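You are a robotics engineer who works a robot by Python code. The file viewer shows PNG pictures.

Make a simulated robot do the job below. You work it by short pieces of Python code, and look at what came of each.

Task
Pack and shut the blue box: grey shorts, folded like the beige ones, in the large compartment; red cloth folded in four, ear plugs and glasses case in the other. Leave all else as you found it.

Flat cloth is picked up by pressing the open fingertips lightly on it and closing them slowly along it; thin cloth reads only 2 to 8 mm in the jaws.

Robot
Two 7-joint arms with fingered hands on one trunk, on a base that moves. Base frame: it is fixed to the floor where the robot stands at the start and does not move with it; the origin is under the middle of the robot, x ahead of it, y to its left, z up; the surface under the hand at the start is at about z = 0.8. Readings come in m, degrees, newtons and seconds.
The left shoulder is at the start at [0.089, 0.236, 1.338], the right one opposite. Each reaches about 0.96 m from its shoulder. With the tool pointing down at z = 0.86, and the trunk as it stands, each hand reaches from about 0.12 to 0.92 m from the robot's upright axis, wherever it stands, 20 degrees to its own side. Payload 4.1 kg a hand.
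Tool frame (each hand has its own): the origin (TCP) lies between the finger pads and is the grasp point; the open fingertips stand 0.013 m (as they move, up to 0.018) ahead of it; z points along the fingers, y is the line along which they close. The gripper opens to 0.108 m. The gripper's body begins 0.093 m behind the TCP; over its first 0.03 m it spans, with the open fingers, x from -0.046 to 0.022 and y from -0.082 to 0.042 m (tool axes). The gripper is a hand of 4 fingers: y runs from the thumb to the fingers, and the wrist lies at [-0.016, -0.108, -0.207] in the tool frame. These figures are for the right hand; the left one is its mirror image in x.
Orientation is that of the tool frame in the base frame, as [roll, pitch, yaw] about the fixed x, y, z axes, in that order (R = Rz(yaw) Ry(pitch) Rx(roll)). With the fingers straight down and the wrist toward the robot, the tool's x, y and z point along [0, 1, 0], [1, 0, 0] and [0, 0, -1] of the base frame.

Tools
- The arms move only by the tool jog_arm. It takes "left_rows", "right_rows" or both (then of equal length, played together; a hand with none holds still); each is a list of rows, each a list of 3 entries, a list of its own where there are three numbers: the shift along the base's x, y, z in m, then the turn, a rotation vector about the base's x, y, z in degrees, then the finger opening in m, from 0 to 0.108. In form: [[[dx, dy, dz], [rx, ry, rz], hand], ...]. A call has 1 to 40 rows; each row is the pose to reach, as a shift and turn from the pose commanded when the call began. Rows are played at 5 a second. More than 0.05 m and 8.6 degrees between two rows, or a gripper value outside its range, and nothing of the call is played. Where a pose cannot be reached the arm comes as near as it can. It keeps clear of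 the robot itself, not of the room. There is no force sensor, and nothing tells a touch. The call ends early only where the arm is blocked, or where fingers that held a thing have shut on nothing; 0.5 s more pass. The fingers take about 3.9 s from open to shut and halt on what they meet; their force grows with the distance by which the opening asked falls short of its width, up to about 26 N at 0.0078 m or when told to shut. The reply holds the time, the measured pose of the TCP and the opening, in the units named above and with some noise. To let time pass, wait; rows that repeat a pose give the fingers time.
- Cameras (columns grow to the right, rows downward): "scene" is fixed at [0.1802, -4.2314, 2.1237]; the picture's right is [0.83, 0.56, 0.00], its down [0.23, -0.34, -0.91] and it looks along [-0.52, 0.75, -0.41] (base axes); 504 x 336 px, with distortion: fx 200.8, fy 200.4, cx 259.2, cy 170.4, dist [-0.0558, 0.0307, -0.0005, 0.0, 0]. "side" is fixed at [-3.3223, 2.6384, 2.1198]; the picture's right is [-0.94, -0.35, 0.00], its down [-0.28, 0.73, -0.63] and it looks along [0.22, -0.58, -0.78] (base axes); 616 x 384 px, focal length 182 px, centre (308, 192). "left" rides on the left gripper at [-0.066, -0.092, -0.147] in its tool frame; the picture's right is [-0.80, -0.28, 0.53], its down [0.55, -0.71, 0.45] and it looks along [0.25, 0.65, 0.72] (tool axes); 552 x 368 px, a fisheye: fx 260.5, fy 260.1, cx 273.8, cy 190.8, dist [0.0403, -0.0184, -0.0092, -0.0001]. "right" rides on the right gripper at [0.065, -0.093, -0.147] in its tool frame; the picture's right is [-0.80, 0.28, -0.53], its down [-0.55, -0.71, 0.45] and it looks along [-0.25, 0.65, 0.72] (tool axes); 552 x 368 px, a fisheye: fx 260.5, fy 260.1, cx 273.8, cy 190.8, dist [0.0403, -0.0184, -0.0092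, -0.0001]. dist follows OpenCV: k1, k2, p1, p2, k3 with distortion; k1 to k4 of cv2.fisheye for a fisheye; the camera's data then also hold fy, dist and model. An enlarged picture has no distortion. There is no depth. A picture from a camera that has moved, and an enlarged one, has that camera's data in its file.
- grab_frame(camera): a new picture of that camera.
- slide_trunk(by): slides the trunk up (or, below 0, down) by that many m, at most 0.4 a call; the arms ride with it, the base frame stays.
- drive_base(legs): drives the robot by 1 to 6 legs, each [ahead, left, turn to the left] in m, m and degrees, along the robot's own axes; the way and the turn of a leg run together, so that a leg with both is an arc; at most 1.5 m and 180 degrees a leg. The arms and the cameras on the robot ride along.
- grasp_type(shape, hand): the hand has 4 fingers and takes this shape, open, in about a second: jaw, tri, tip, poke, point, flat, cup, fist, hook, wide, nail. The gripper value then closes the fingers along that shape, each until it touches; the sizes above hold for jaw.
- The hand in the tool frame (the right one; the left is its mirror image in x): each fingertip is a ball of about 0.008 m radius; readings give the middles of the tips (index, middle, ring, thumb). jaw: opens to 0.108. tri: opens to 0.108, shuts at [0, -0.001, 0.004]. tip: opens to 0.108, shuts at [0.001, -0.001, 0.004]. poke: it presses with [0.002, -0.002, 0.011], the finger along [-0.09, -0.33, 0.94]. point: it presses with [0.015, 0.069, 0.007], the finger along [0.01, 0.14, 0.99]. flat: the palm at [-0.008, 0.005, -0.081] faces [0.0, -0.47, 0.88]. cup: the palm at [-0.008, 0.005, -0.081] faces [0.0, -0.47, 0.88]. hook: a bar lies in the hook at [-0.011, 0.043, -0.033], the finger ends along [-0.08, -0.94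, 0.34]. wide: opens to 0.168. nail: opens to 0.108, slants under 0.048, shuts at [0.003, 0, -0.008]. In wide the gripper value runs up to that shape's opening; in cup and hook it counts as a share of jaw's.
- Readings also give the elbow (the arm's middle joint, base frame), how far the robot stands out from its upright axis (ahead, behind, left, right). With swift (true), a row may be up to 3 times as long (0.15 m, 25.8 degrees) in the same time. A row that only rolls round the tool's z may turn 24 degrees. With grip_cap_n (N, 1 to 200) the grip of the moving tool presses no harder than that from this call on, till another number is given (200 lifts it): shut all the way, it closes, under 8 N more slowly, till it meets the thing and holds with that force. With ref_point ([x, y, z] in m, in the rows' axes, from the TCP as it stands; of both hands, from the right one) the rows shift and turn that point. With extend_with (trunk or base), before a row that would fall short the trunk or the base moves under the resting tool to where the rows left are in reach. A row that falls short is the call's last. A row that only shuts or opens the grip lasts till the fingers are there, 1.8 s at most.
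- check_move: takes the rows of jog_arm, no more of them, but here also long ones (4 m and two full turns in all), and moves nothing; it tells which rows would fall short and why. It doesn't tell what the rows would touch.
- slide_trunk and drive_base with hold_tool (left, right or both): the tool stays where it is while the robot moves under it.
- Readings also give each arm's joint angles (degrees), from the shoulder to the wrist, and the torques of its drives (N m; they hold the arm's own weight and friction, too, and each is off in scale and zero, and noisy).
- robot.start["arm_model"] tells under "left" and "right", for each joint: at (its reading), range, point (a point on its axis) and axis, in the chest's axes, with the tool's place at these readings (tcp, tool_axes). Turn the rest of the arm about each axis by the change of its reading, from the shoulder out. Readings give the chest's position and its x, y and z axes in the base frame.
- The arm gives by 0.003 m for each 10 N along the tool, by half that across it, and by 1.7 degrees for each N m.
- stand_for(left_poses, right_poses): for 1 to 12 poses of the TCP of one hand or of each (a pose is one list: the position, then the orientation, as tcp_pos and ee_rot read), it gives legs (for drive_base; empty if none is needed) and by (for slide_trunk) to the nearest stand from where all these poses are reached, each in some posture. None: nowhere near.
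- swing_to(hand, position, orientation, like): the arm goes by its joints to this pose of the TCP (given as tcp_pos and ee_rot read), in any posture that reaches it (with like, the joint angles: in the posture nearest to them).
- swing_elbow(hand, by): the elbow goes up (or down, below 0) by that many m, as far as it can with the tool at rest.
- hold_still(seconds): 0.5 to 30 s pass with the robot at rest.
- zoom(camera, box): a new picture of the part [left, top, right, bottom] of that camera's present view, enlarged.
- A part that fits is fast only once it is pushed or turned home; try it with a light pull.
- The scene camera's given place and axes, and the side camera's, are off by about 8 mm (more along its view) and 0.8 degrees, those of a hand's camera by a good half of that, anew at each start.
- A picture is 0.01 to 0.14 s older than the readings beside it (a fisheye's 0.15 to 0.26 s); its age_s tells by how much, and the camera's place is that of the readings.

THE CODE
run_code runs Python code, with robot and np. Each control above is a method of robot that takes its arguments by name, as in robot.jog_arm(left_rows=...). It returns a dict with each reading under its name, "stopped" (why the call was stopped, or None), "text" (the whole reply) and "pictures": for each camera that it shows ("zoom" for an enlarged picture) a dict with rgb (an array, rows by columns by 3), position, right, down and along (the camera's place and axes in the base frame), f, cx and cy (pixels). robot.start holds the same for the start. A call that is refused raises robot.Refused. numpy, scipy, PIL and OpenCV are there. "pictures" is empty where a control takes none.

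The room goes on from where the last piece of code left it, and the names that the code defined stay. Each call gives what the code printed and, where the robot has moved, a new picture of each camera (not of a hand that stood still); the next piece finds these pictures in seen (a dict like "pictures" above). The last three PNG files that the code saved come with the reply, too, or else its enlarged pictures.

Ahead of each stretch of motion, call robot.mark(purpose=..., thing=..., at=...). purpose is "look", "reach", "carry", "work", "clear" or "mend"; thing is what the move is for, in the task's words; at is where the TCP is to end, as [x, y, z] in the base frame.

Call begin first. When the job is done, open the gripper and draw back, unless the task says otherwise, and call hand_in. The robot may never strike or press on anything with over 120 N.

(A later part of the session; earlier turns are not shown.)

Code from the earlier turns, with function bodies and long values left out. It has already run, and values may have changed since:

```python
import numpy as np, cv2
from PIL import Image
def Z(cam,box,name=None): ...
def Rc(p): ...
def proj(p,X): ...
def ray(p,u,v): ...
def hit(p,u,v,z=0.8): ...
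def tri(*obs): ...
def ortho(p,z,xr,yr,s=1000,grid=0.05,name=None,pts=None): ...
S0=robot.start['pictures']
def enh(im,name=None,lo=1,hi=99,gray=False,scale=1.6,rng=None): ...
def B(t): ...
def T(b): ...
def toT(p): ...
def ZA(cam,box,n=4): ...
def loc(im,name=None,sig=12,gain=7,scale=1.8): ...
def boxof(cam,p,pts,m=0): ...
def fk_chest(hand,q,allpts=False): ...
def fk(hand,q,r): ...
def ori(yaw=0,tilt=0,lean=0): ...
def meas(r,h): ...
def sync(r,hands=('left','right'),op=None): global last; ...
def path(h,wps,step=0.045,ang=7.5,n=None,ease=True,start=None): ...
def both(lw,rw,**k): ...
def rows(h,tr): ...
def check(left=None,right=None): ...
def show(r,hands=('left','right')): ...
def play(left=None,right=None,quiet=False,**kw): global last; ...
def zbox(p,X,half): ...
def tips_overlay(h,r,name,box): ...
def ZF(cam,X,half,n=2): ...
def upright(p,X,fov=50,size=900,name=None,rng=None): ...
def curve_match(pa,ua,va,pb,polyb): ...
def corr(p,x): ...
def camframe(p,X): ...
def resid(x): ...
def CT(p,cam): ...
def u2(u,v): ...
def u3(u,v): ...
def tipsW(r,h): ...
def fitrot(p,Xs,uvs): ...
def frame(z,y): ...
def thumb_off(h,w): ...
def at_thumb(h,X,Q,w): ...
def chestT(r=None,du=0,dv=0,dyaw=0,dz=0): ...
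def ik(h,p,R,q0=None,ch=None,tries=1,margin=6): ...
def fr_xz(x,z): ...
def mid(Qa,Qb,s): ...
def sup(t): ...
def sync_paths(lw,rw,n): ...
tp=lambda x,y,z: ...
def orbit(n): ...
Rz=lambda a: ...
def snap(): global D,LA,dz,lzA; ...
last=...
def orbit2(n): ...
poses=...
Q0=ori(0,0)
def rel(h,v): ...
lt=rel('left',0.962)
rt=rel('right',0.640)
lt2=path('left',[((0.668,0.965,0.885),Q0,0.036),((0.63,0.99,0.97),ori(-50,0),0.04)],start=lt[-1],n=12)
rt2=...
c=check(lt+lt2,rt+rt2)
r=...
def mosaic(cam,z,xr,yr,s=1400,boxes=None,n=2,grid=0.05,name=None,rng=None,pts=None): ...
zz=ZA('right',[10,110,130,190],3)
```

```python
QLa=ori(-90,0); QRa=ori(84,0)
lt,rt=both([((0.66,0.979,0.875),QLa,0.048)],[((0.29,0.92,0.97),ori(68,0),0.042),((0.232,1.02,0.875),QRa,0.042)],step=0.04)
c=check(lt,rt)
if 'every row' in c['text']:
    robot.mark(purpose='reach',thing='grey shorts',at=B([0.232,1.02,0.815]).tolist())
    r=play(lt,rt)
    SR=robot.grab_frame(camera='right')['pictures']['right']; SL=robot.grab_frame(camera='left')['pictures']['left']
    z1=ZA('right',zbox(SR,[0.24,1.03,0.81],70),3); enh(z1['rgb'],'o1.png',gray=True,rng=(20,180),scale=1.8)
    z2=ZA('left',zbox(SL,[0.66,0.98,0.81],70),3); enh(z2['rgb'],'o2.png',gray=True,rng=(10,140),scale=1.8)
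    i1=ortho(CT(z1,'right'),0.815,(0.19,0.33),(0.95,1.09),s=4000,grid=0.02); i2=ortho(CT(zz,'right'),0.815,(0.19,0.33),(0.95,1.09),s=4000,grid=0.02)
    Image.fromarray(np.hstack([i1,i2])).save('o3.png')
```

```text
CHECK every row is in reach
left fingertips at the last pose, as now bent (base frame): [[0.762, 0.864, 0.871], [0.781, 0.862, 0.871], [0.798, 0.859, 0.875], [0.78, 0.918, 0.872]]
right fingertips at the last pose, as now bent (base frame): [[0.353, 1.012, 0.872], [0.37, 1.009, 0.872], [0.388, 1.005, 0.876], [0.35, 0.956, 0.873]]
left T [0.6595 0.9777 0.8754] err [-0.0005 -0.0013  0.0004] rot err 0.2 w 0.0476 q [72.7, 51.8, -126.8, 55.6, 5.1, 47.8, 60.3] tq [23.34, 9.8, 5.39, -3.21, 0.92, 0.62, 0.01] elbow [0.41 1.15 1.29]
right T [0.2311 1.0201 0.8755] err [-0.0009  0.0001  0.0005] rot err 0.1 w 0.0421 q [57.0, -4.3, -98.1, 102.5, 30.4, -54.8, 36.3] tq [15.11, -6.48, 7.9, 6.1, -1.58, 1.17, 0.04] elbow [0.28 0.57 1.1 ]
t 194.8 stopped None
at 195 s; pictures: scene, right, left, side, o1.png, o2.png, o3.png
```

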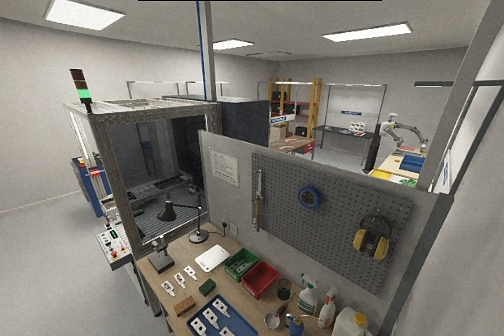

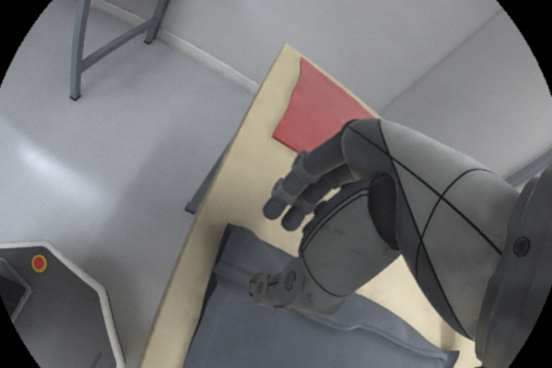

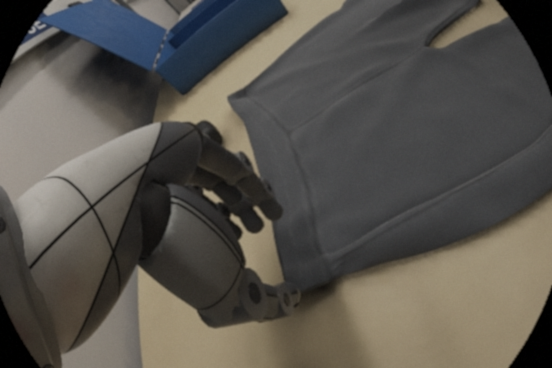

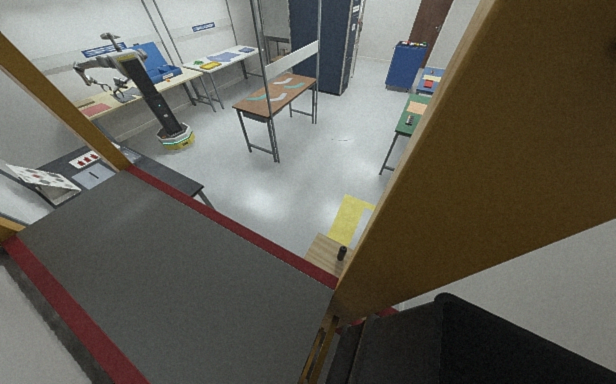

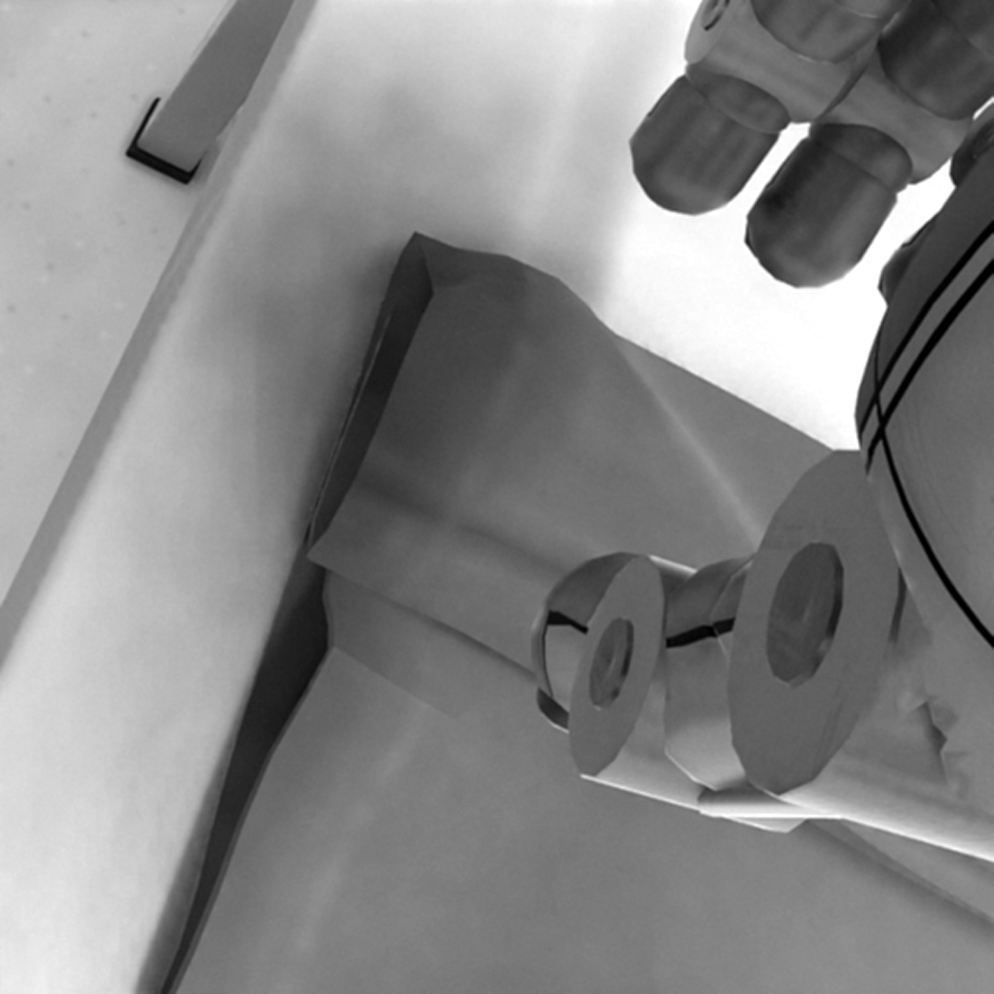

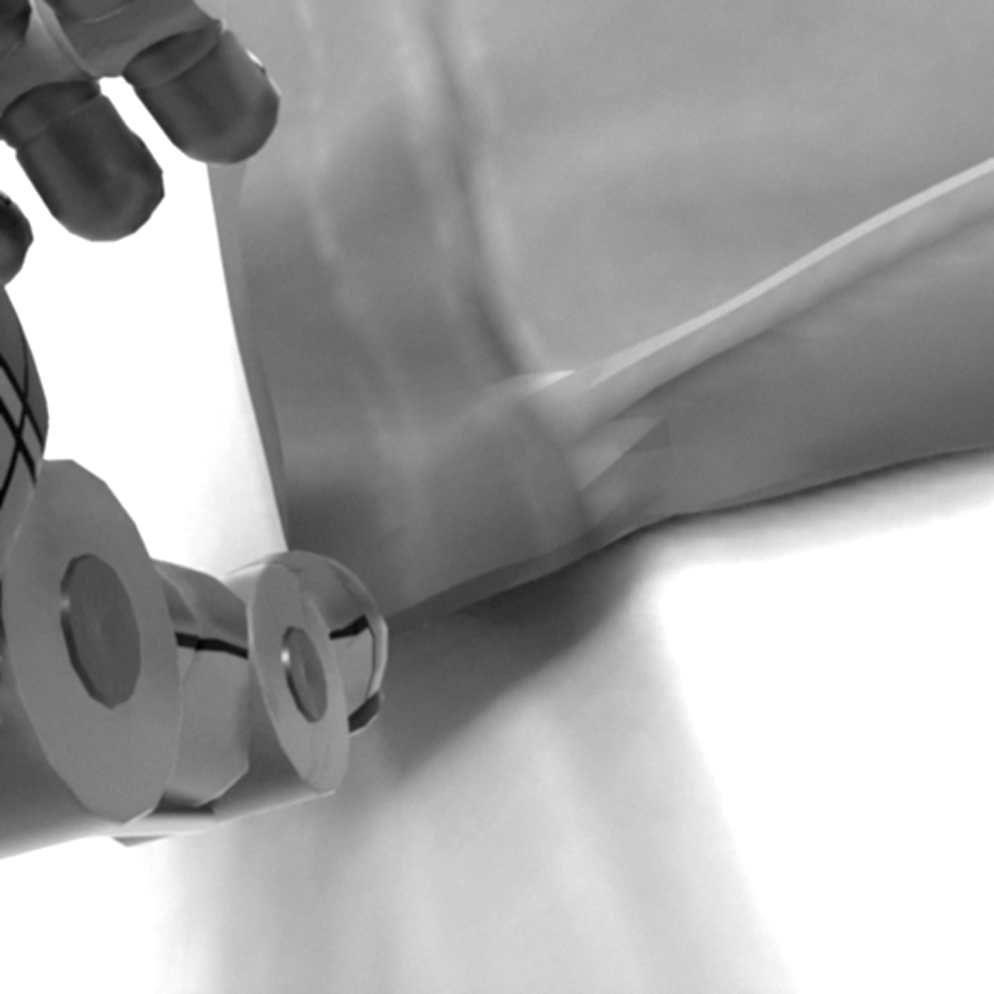

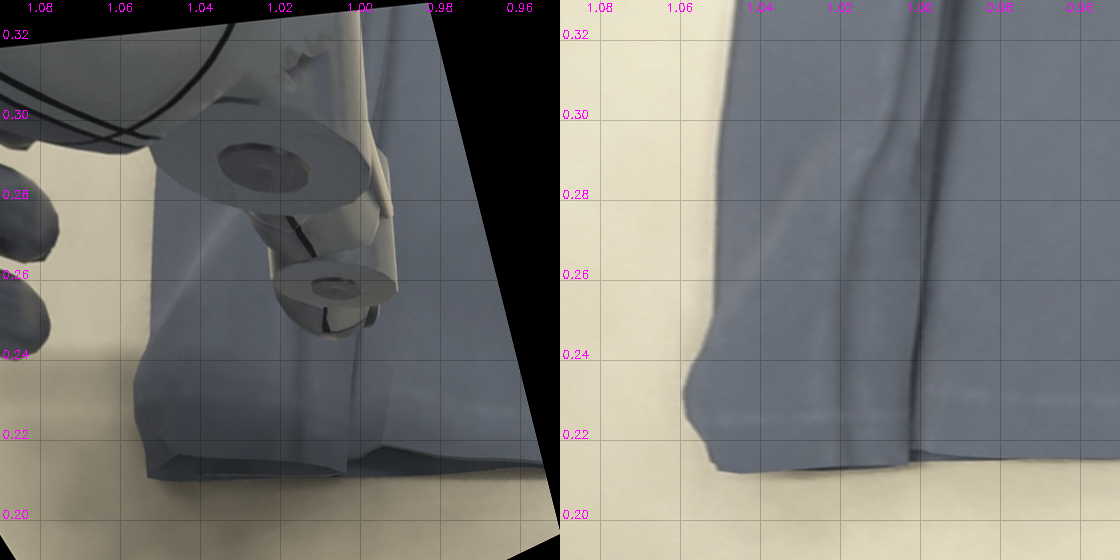

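```python
import inspect
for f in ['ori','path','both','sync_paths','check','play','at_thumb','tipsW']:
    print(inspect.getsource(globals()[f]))
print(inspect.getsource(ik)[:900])
print(last.keys())
pl=robot.grab_frame(camera='left')['pictures']['left']; pr=robot.grab_frame(camera='right')['pictures']['right']
Image.fromarray(np.hstack([cv2.resize(pl['rgb'],None,fx=1.5,fy=1.5),cv2.resize(pr['rgb'],None,fx=1.5,fy=1.5)])).save('o1.png')
ps=CT(S0['side'],'side')
b=zbox(ps,[0.5,0.8,0.8],60); p=ZA('side',b,3); Image.fromarray(cv2.resize(p['rgb'],None,fx=1.6,fy=1.6)).save('o2.png')
ps=CT(S0['scene'],'scene')
b=zbox(ps,[0.5,0.8,0.8],40); p=ZA('scene',b,3); Image.fromarray(cv2.resize(p['rgb'],None,fx=1.6,fy=1.6)).save('o3.png')
```

```text
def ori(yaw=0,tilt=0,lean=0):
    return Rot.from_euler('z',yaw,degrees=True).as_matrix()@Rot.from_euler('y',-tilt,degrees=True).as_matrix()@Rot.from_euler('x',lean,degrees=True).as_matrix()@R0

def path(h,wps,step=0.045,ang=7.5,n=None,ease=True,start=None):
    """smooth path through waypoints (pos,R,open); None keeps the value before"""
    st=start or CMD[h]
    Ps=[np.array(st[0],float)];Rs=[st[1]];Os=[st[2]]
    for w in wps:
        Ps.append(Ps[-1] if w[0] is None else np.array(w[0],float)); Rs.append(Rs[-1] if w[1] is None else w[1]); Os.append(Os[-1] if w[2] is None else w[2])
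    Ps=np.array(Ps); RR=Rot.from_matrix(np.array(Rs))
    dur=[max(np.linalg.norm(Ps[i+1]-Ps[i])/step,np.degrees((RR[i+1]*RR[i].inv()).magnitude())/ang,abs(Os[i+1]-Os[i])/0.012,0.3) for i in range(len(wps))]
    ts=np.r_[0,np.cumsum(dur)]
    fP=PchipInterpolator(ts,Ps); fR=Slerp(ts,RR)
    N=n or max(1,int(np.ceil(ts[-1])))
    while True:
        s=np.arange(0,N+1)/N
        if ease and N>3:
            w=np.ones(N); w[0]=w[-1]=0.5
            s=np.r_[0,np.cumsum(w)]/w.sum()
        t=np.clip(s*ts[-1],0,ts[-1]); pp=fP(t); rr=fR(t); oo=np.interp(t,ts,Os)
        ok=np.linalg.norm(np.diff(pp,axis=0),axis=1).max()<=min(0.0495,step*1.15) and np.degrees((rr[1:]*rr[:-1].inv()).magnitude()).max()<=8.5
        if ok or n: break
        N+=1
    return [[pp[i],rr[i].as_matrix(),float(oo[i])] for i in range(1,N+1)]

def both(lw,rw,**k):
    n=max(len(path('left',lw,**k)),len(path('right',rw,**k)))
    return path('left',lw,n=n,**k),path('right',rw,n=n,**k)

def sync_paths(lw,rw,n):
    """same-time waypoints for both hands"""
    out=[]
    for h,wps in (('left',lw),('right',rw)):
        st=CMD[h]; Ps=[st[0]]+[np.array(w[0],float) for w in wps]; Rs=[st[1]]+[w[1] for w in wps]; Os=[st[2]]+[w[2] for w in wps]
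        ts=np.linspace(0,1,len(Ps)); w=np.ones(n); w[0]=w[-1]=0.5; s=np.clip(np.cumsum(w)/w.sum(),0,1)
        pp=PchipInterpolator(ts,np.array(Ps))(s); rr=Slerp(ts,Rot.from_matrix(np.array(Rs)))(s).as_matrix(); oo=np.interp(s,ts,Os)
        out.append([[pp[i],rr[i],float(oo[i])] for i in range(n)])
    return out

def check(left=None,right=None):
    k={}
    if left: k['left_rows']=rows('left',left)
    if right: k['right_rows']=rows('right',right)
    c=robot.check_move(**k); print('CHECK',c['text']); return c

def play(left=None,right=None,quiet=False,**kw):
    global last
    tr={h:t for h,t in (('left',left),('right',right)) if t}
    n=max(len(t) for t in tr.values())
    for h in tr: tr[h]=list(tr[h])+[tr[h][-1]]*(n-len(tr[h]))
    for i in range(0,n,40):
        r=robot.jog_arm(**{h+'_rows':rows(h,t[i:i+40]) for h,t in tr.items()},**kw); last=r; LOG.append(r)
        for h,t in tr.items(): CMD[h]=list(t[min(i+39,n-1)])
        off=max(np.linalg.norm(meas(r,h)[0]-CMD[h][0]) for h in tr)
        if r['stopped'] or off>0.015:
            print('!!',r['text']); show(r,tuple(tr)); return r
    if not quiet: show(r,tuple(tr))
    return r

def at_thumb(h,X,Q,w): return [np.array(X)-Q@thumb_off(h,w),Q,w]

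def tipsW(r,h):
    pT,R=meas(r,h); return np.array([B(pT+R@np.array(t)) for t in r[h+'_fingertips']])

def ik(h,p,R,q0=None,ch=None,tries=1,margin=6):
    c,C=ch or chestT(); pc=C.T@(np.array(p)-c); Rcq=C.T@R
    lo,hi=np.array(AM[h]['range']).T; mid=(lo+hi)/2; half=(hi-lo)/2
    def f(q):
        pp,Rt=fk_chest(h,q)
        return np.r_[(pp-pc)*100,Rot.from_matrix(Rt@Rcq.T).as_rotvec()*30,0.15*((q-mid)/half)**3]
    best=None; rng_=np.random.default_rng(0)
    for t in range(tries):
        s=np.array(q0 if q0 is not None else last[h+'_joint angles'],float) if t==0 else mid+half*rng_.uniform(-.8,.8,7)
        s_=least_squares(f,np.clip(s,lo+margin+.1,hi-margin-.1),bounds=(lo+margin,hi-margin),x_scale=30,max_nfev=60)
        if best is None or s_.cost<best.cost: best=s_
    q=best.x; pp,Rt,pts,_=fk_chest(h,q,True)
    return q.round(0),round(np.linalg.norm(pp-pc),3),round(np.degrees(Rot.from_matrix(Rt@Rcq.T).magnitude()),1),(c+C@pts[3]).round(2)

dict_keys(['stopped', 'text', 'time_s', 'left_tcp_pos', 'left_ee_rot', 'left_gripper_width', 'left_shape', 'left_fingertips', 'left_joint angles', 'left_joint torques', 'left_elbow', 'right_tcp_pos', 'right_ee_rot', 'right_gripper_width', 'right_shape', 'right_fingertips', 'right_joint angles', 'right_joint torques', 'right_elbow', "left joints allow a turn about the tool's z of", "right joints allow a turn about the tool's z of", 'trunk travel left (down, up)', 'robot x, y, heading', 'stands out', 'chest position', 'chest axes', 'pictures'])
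at 195 s; pictures: o1.png, o2.png, o3.png
```

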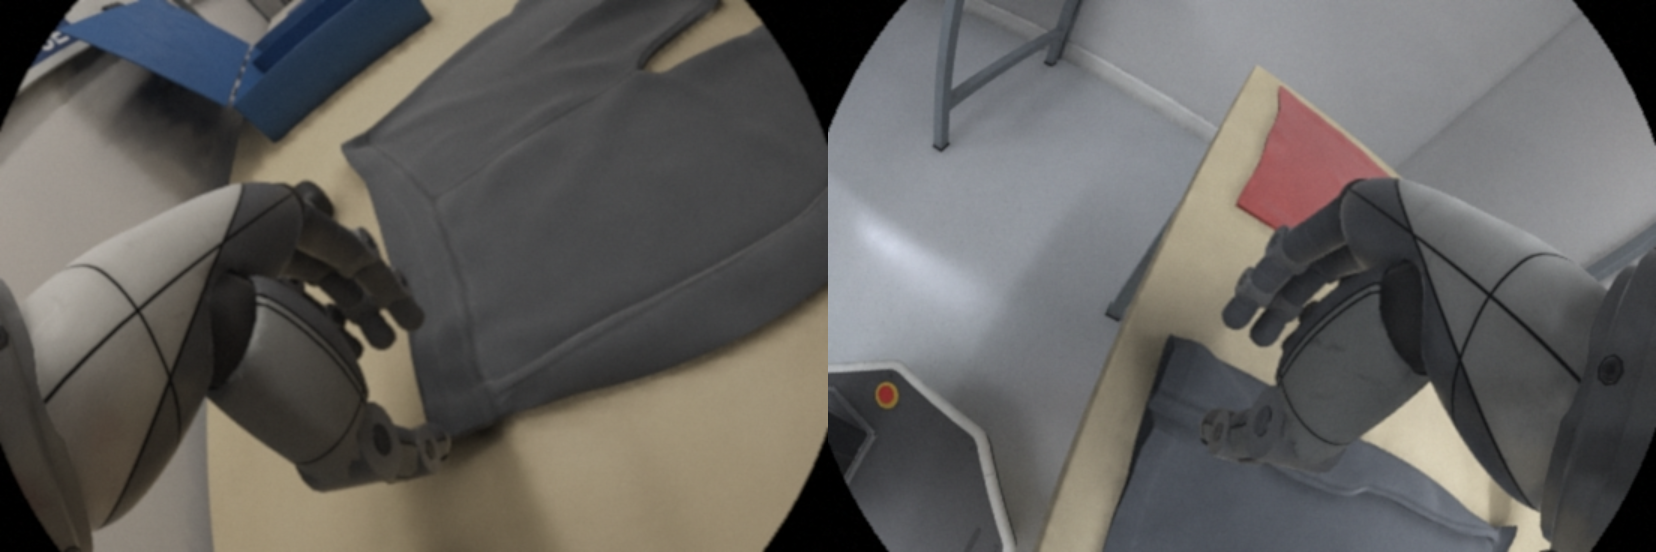

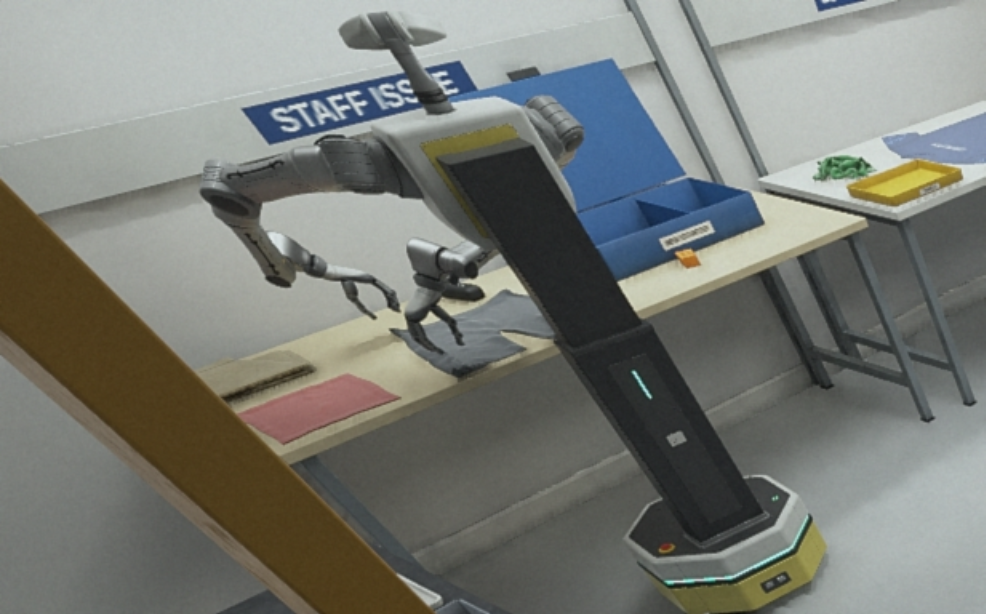

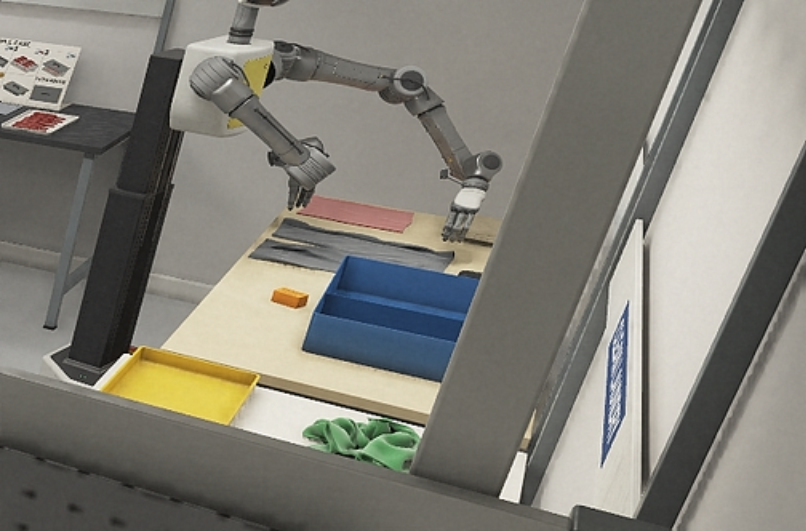

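```python
p=ZA('right',[180,200,480,368],4); enh(p['f32'],'o1.png',gray=True,rng=(40,140),scale=2.0)
p=ZA('left',[220,200,420,340],4); enh(p['f32'],'o2.png',gray=True,rng=(30,120),scale=2.0)
im,_=mosaic('left',0.806,(0.15,0.75),(0.48,1.12),s=1500,boxes=[[220,60,420,200],[220,170,420,310],[360,100,552,260],[330,0,530,140]],name='o3.png',rng=(30,130))
```

```text
at 195 s; pictures: o1.png, o2.png, o3.png
```

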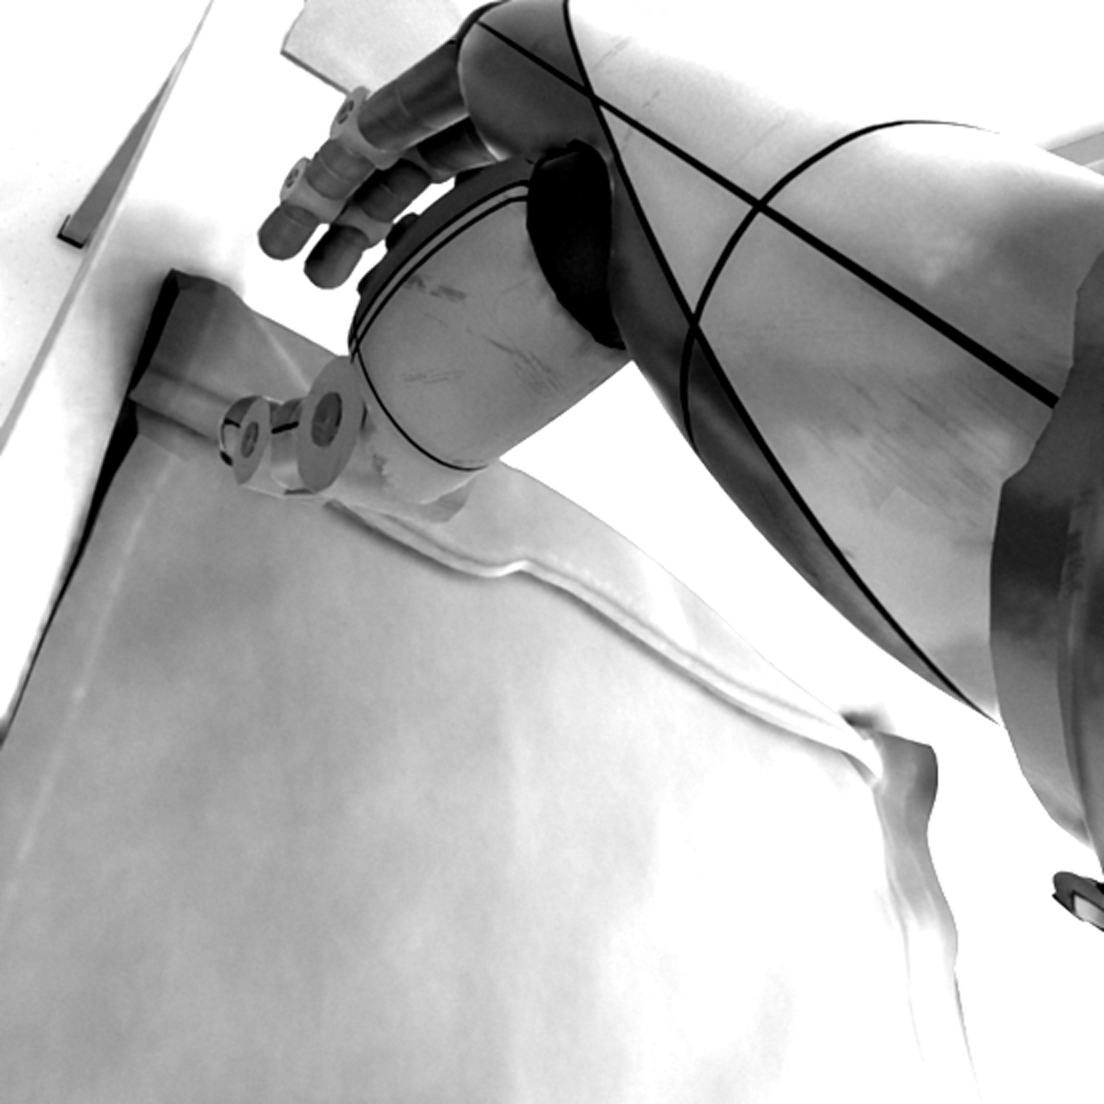

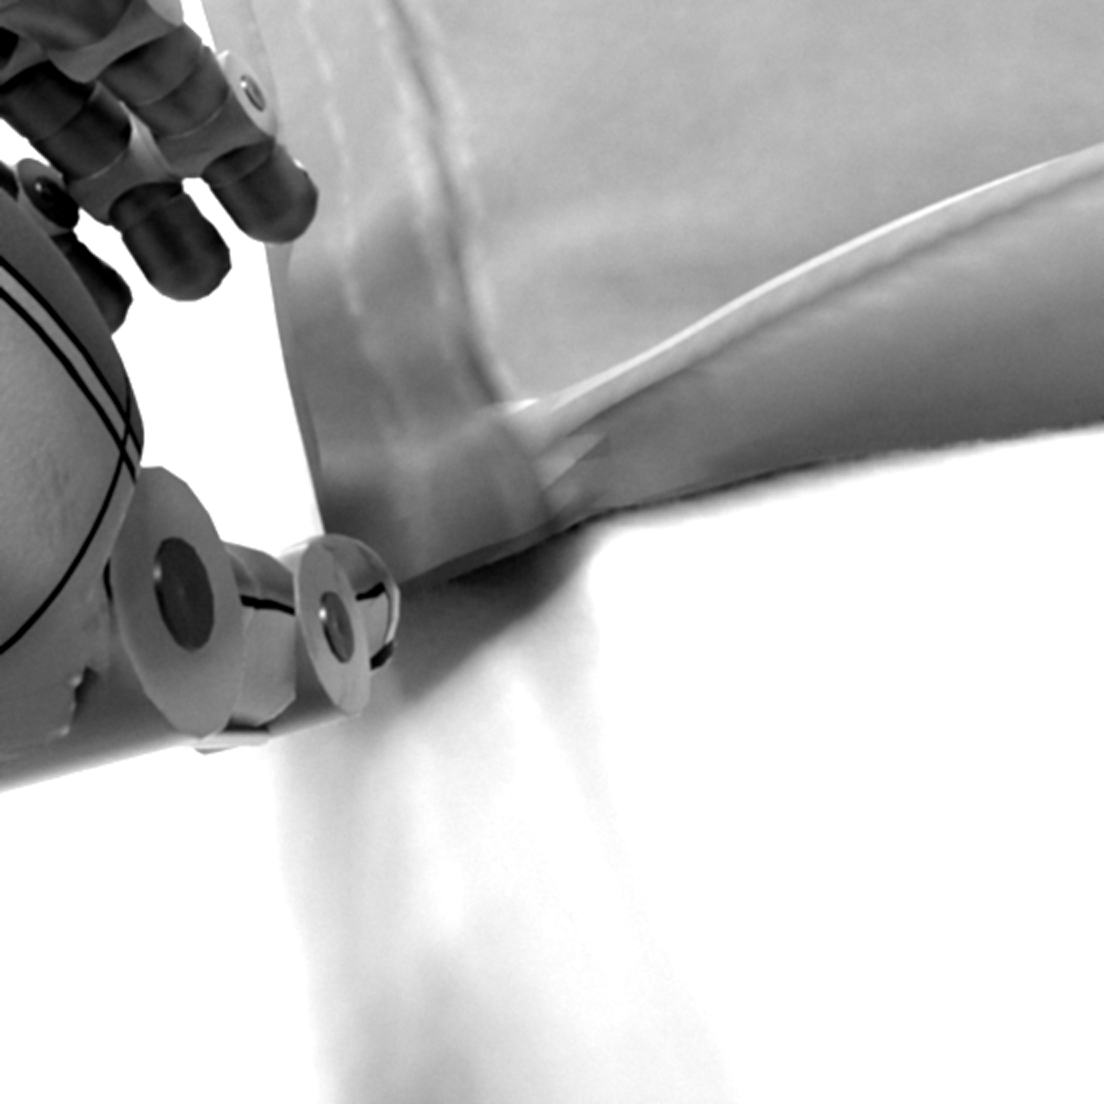

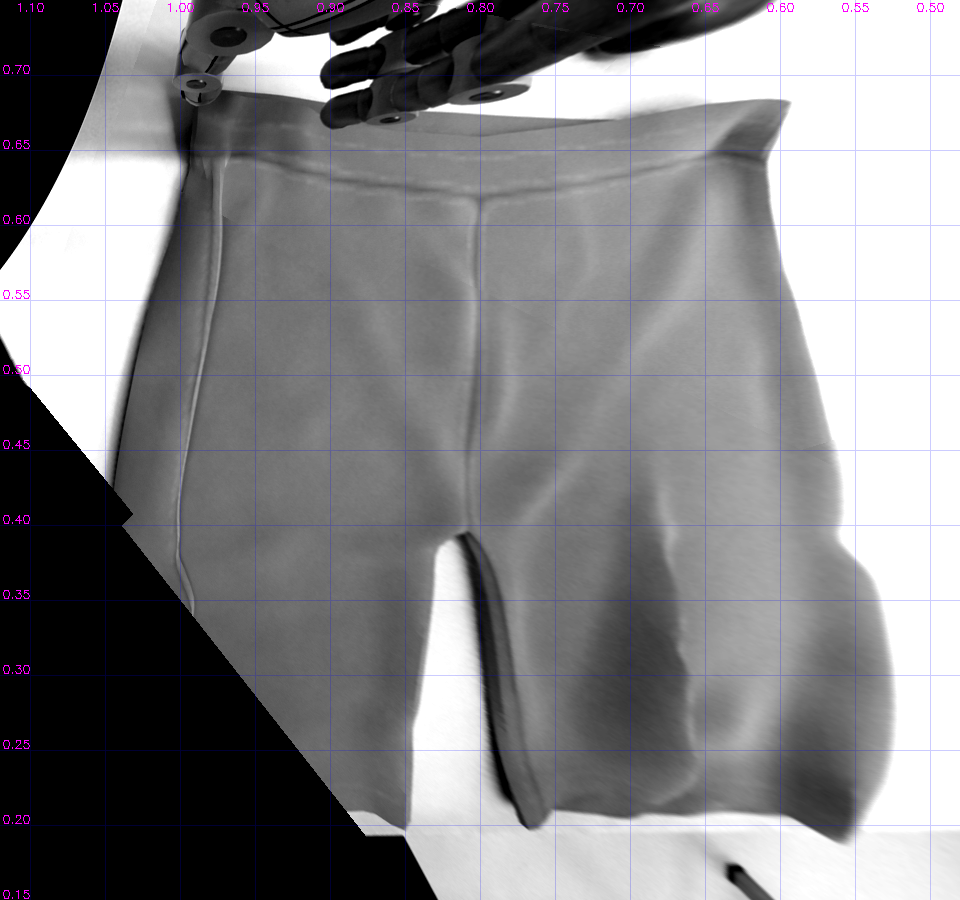

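```python
robot.mark(purpose='reach',thing='grey shorts, left edge at waistband and hem',at=B([0.66,0.977,0.812]).tolist())
L=[[np.array([0.66,0.978,z]),QLa,0.048] for z in (0.855,0.83,0.817,0.813)]
Rr=[[np.array([0.232,1.02,z]),QRa,0.042] for z in (0.855,0.832,0.821,0.817)]
r=play(L,Rr)
print(T(tipsW(r,'right')[3]),T(tipsW(r,'right')[0]),T(tipsW(r,'left')[3]),T(tipsW(r,'left')[0]))
p=ZA('right',[220,180,400,330],3); enh(p['f32'],'o1.png',gray=True,rng=(20,130),scale=1.6)
p=ZA('left',[200,180,380,330],3); enh(p['f32'],'o2.png',gray=True,rng=(20,120),scale=1.6)
```

```text
left T [0.6606 0.9763 0.815 ] err [ 0.0006 -0.0017  0.002 ] rot err 0.4 w 0.0478 q [65.0, 44.7, -125.5, 43.0, 8.3, 51.2, 57.0] tq [21.06, 9.13, 3.95, -3.5, 0.68, 0.33, -0.08] elbow [0.4  1.12 1.23]
right T [0.231  1.0195 0.8179] err [-0.001  -0.0005  0.0009] rot err 0.2 w 0.0421 q [51.8, -5.0, -101.9, 94.7, 27.0, -48.6, 33.8] tq [13.68, -7.62, 7.14, 7.14, -1.39, 1.11, 0.03] elbow [0.26 0.57 1.07]
t 196.0 stopped None
[0.22986373 0.99131607 0.81480158] [0.22579311 1.04827252 0.81449776] [0.66334459 1.00887119 0.81227247] [0.65164459 0.94445949 0.81082211]
at 196 s; pictures: scene, right, left, side, o1.png, o2.png
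```

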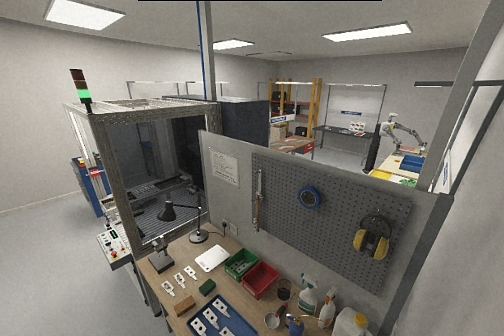

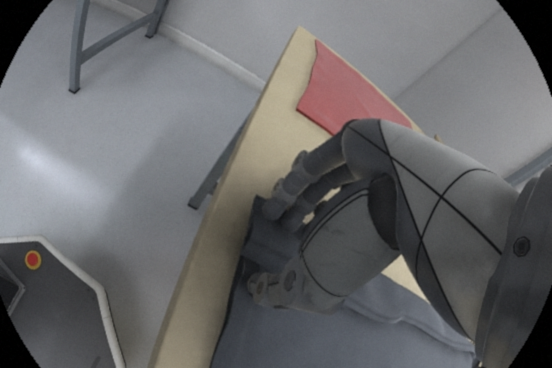

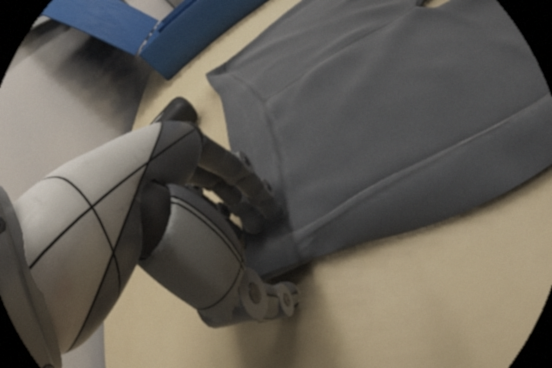

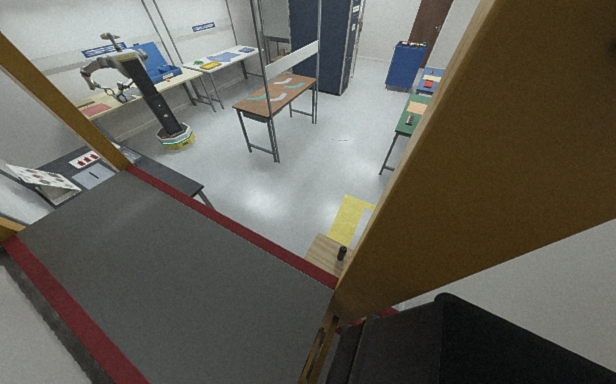

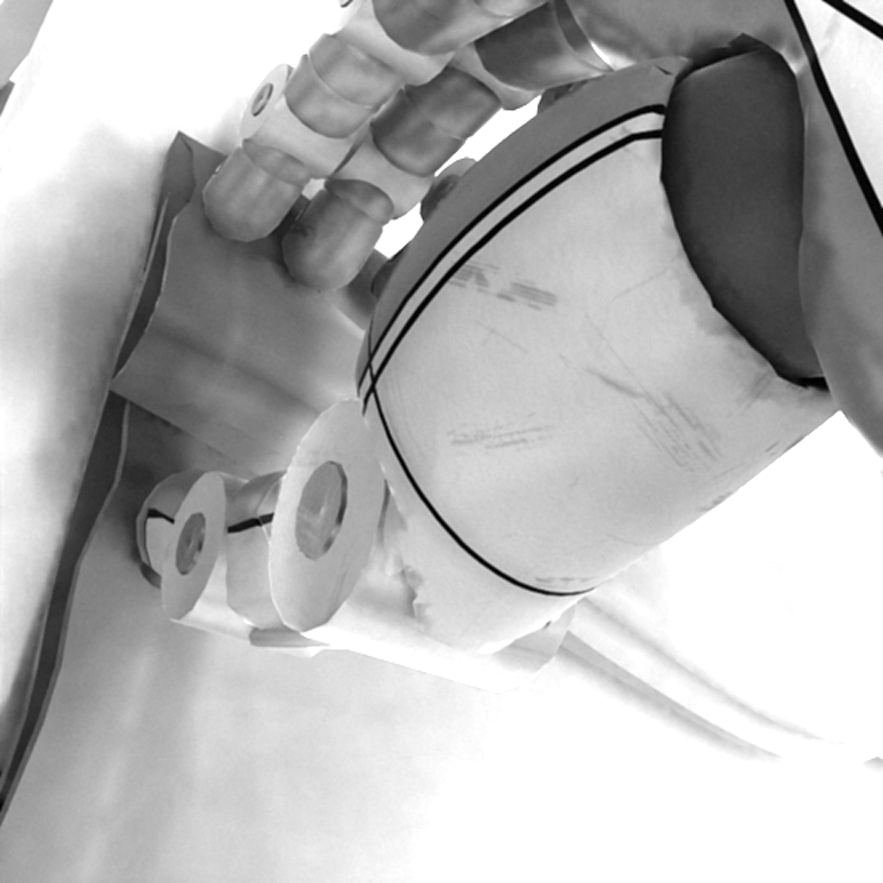

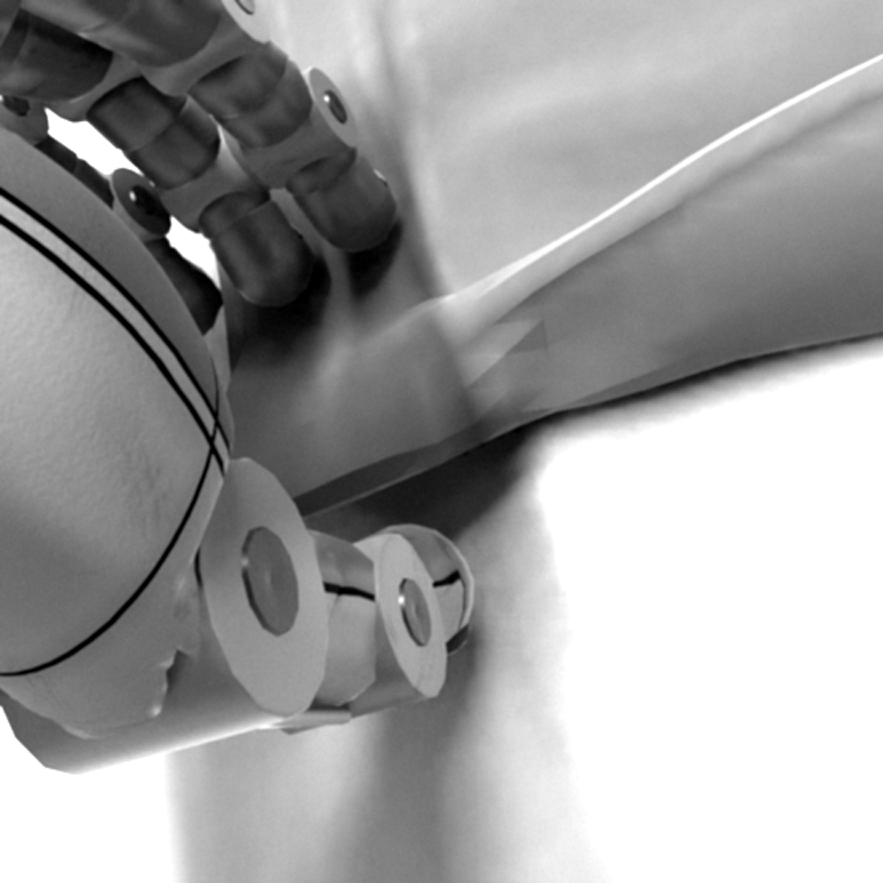

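```python
robot.mark(purpose='reach',thing='grey shorts, left edge at waistband and hem',at=B([0.66,0.975,0.813]).tolist())
n=9
L=[];Rr=[]
for i in range(1,n+1):
    wl=max(0,0.048-0.0055*i); wr=max(0,0.042-0.005*i)
    L.append([np.array([0.66,0.978-0.006*i/n,0.8115]),QLa,wl])
    Rr.append([np.array([0.232,1.02-(0.042-wr)/2*0.7,0.8145]),QRa,wr])
L+= [L[-1]]*2; Rr+=[Rr[-1]]*2
r=play(L,Rr)
p=ZA('right',[220,180,400,330],3); enh(p['f32'],'o1.png',gray=True,rng=(20,130),scale=1.6)
p=ZA('left',[200,180,380,330],3); enh(p['f32'],'o2.png',gray=True,rng=(20,120),scale=1.6)
```

```text
left T [0.6606 0.9701 0.8145] err [ 0.0006 -0.0019  0.003 ] rot err 0.3 w 0.0048 q [65.2, 44.3, -125.3, 43.3, 8.1, 50.5, 57.4] tq [20.59, 10.02, 3.48, -3.01, 0.45, -0.18, -0.15] elbow [0.4  1.12 1.23]
right T [0.2315 1.0054 0.8161] err [-0.0005  0.0001  0.0016] rot err 0.4 w 0.0074 q [51.4, -2.9, -102.0, 96.6, 26.2, -48.6, 33.8] tq [13.61, -5.71, 6.37, 6.49, -0.97, 0.49, 0.07] elbow [0.26 0.56 1.07]
t 198.9 stopped None
at 199 s; pictures: scene, right, left, side, o1.png, o2.png
```

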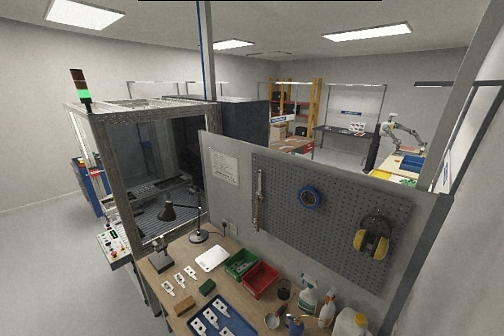

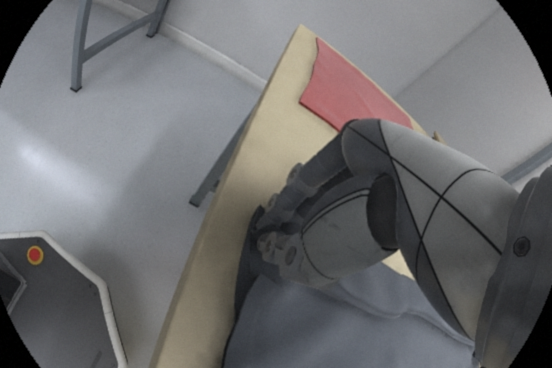

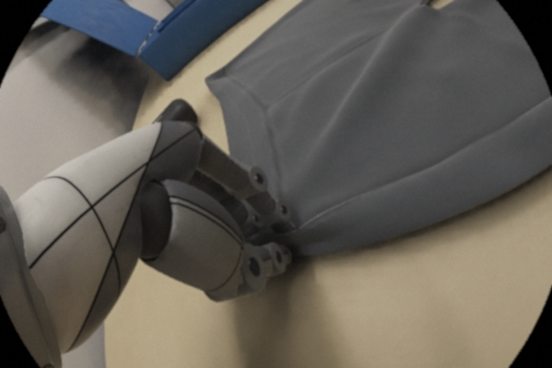

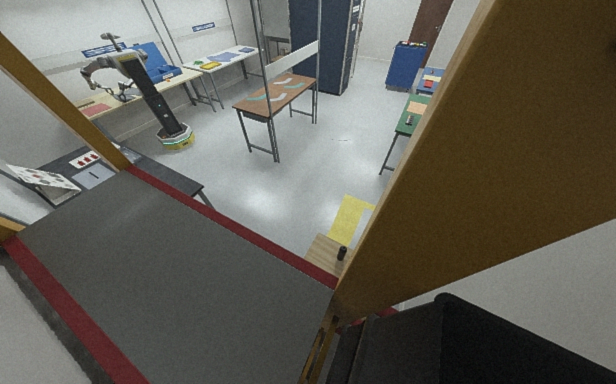

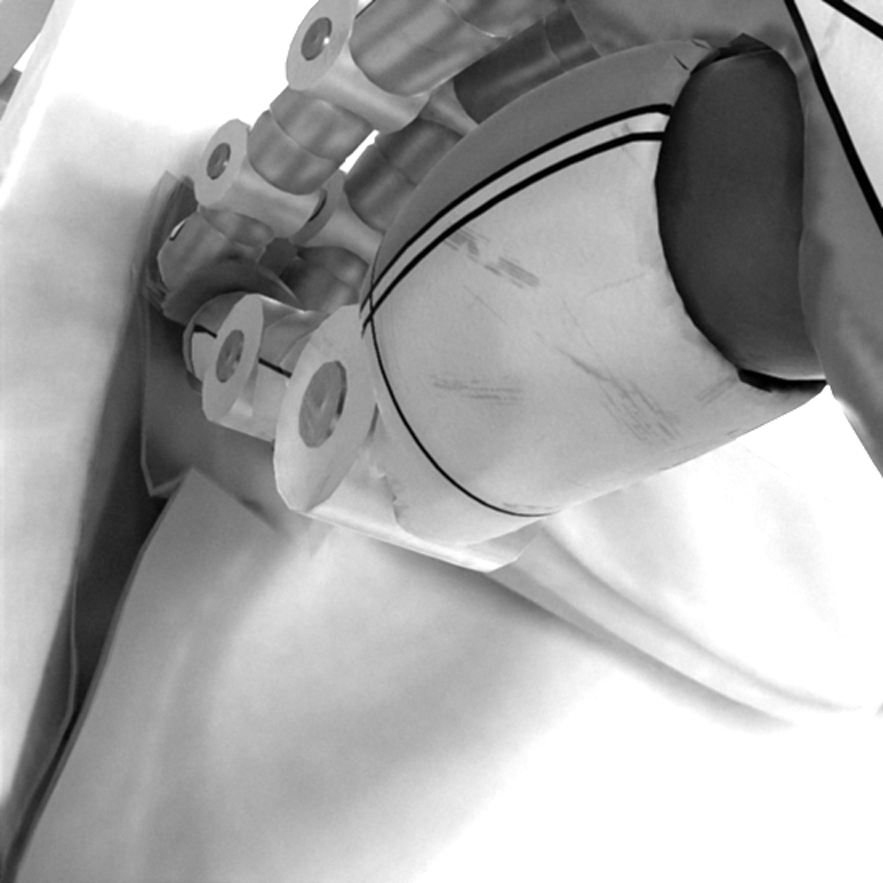

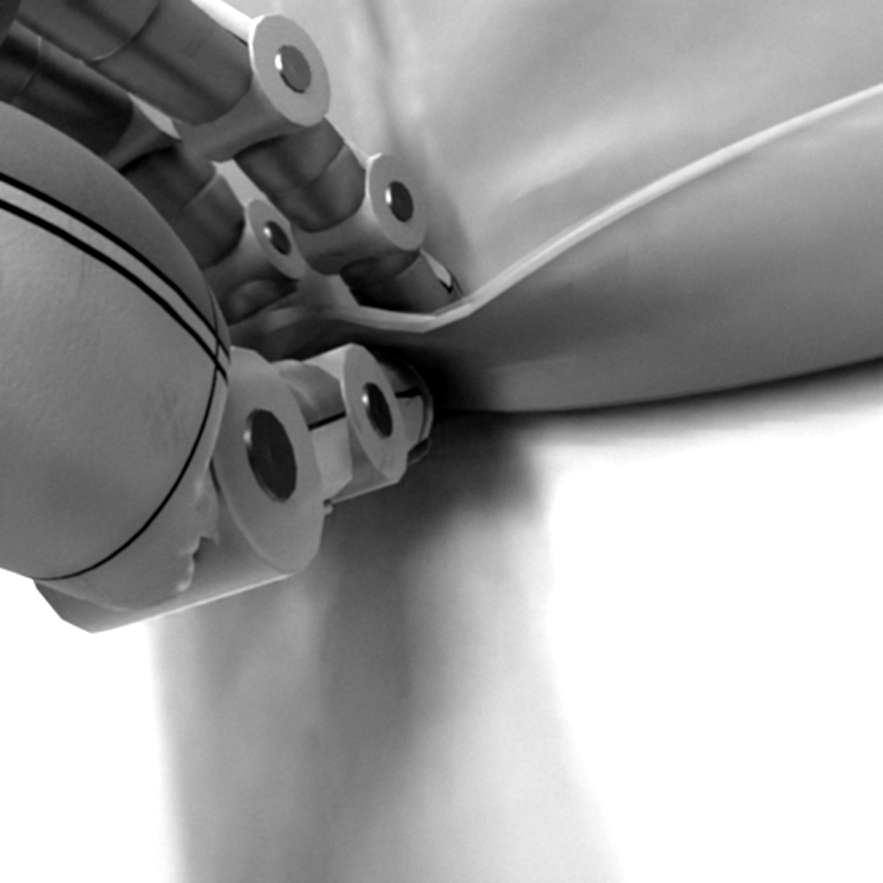

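```python
robot.mark(purpose='work',thing='grey shorts: fold left leg onto right leg',at=B([0.66,0.92,0.915]).tolist())
L,Rr=sync_paths([([0.66,0.96,0.865],QLa,0),([0.66,0.925,0.915],ori(-86,0),0)],[([0.232,1.005,0.885],QRa,0),([0.232,0.975,0.955],ori(86,0),0)],6)
c=check(L,Rr)
r=play(L,Rr)
ps=CT(S0['side'],'side')
b=zbox(ps,[0.45,0.85,0.85],28); p=ZA('side',b,4); enh(p['f32'],'o1.png',scale=1.6)
ps=CT(S0['scene'],'scene')
b=zbox(ps,[0.45,0.85,0.85],18); p=ZA('scene',b,4); enh(p['f32'],'o2.png',scale=1.6)
```

```text
CHECK every row is in reach
left fingertips at the last pose, as now bent (base frame): [[0.761, 0.827, 0.911], [0.777, 0.827, 0.912], [0.795, 0.831, 0.914], [0.766, 0.842, 0.914]]
right fingertips at the last pose, as now bent (base frame): [[0.343, 0.953, 0.951], [0.36, 0.948, 0.952], [0.376, 0.94, 0.956], [0.346, 0.939, 0.956]]
left T [0.6602 0.9244 0.9149] err [ 0.0002 -0.0006 -0.0001] rot err 0.3 w 0.0002 q [78.7, 53.0, -125.8, 65.3, 1.5, 39.3, 69.9] tq [24.82, 9.31, 7.53, -3.23, 1.08, 0.28, -0.01] elbow [0.41 1.14 1.32]
right T [0.232  0.975  0.9553] err [0.     0.     0.0003] rot err 0.0 w 0.0032 q [63.7, 3.0, -92.2, 117.9, 36.5, -61.3, 37.3] tq [16.66, -3.48, 8.58, 5.79, -1.45, 1.39, 0.0] elbow [0.31 0.53 1.14]
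t 201.2 stopped None
at 202 s; pictures: scene, right, left, side, o1.png, o2.png
```

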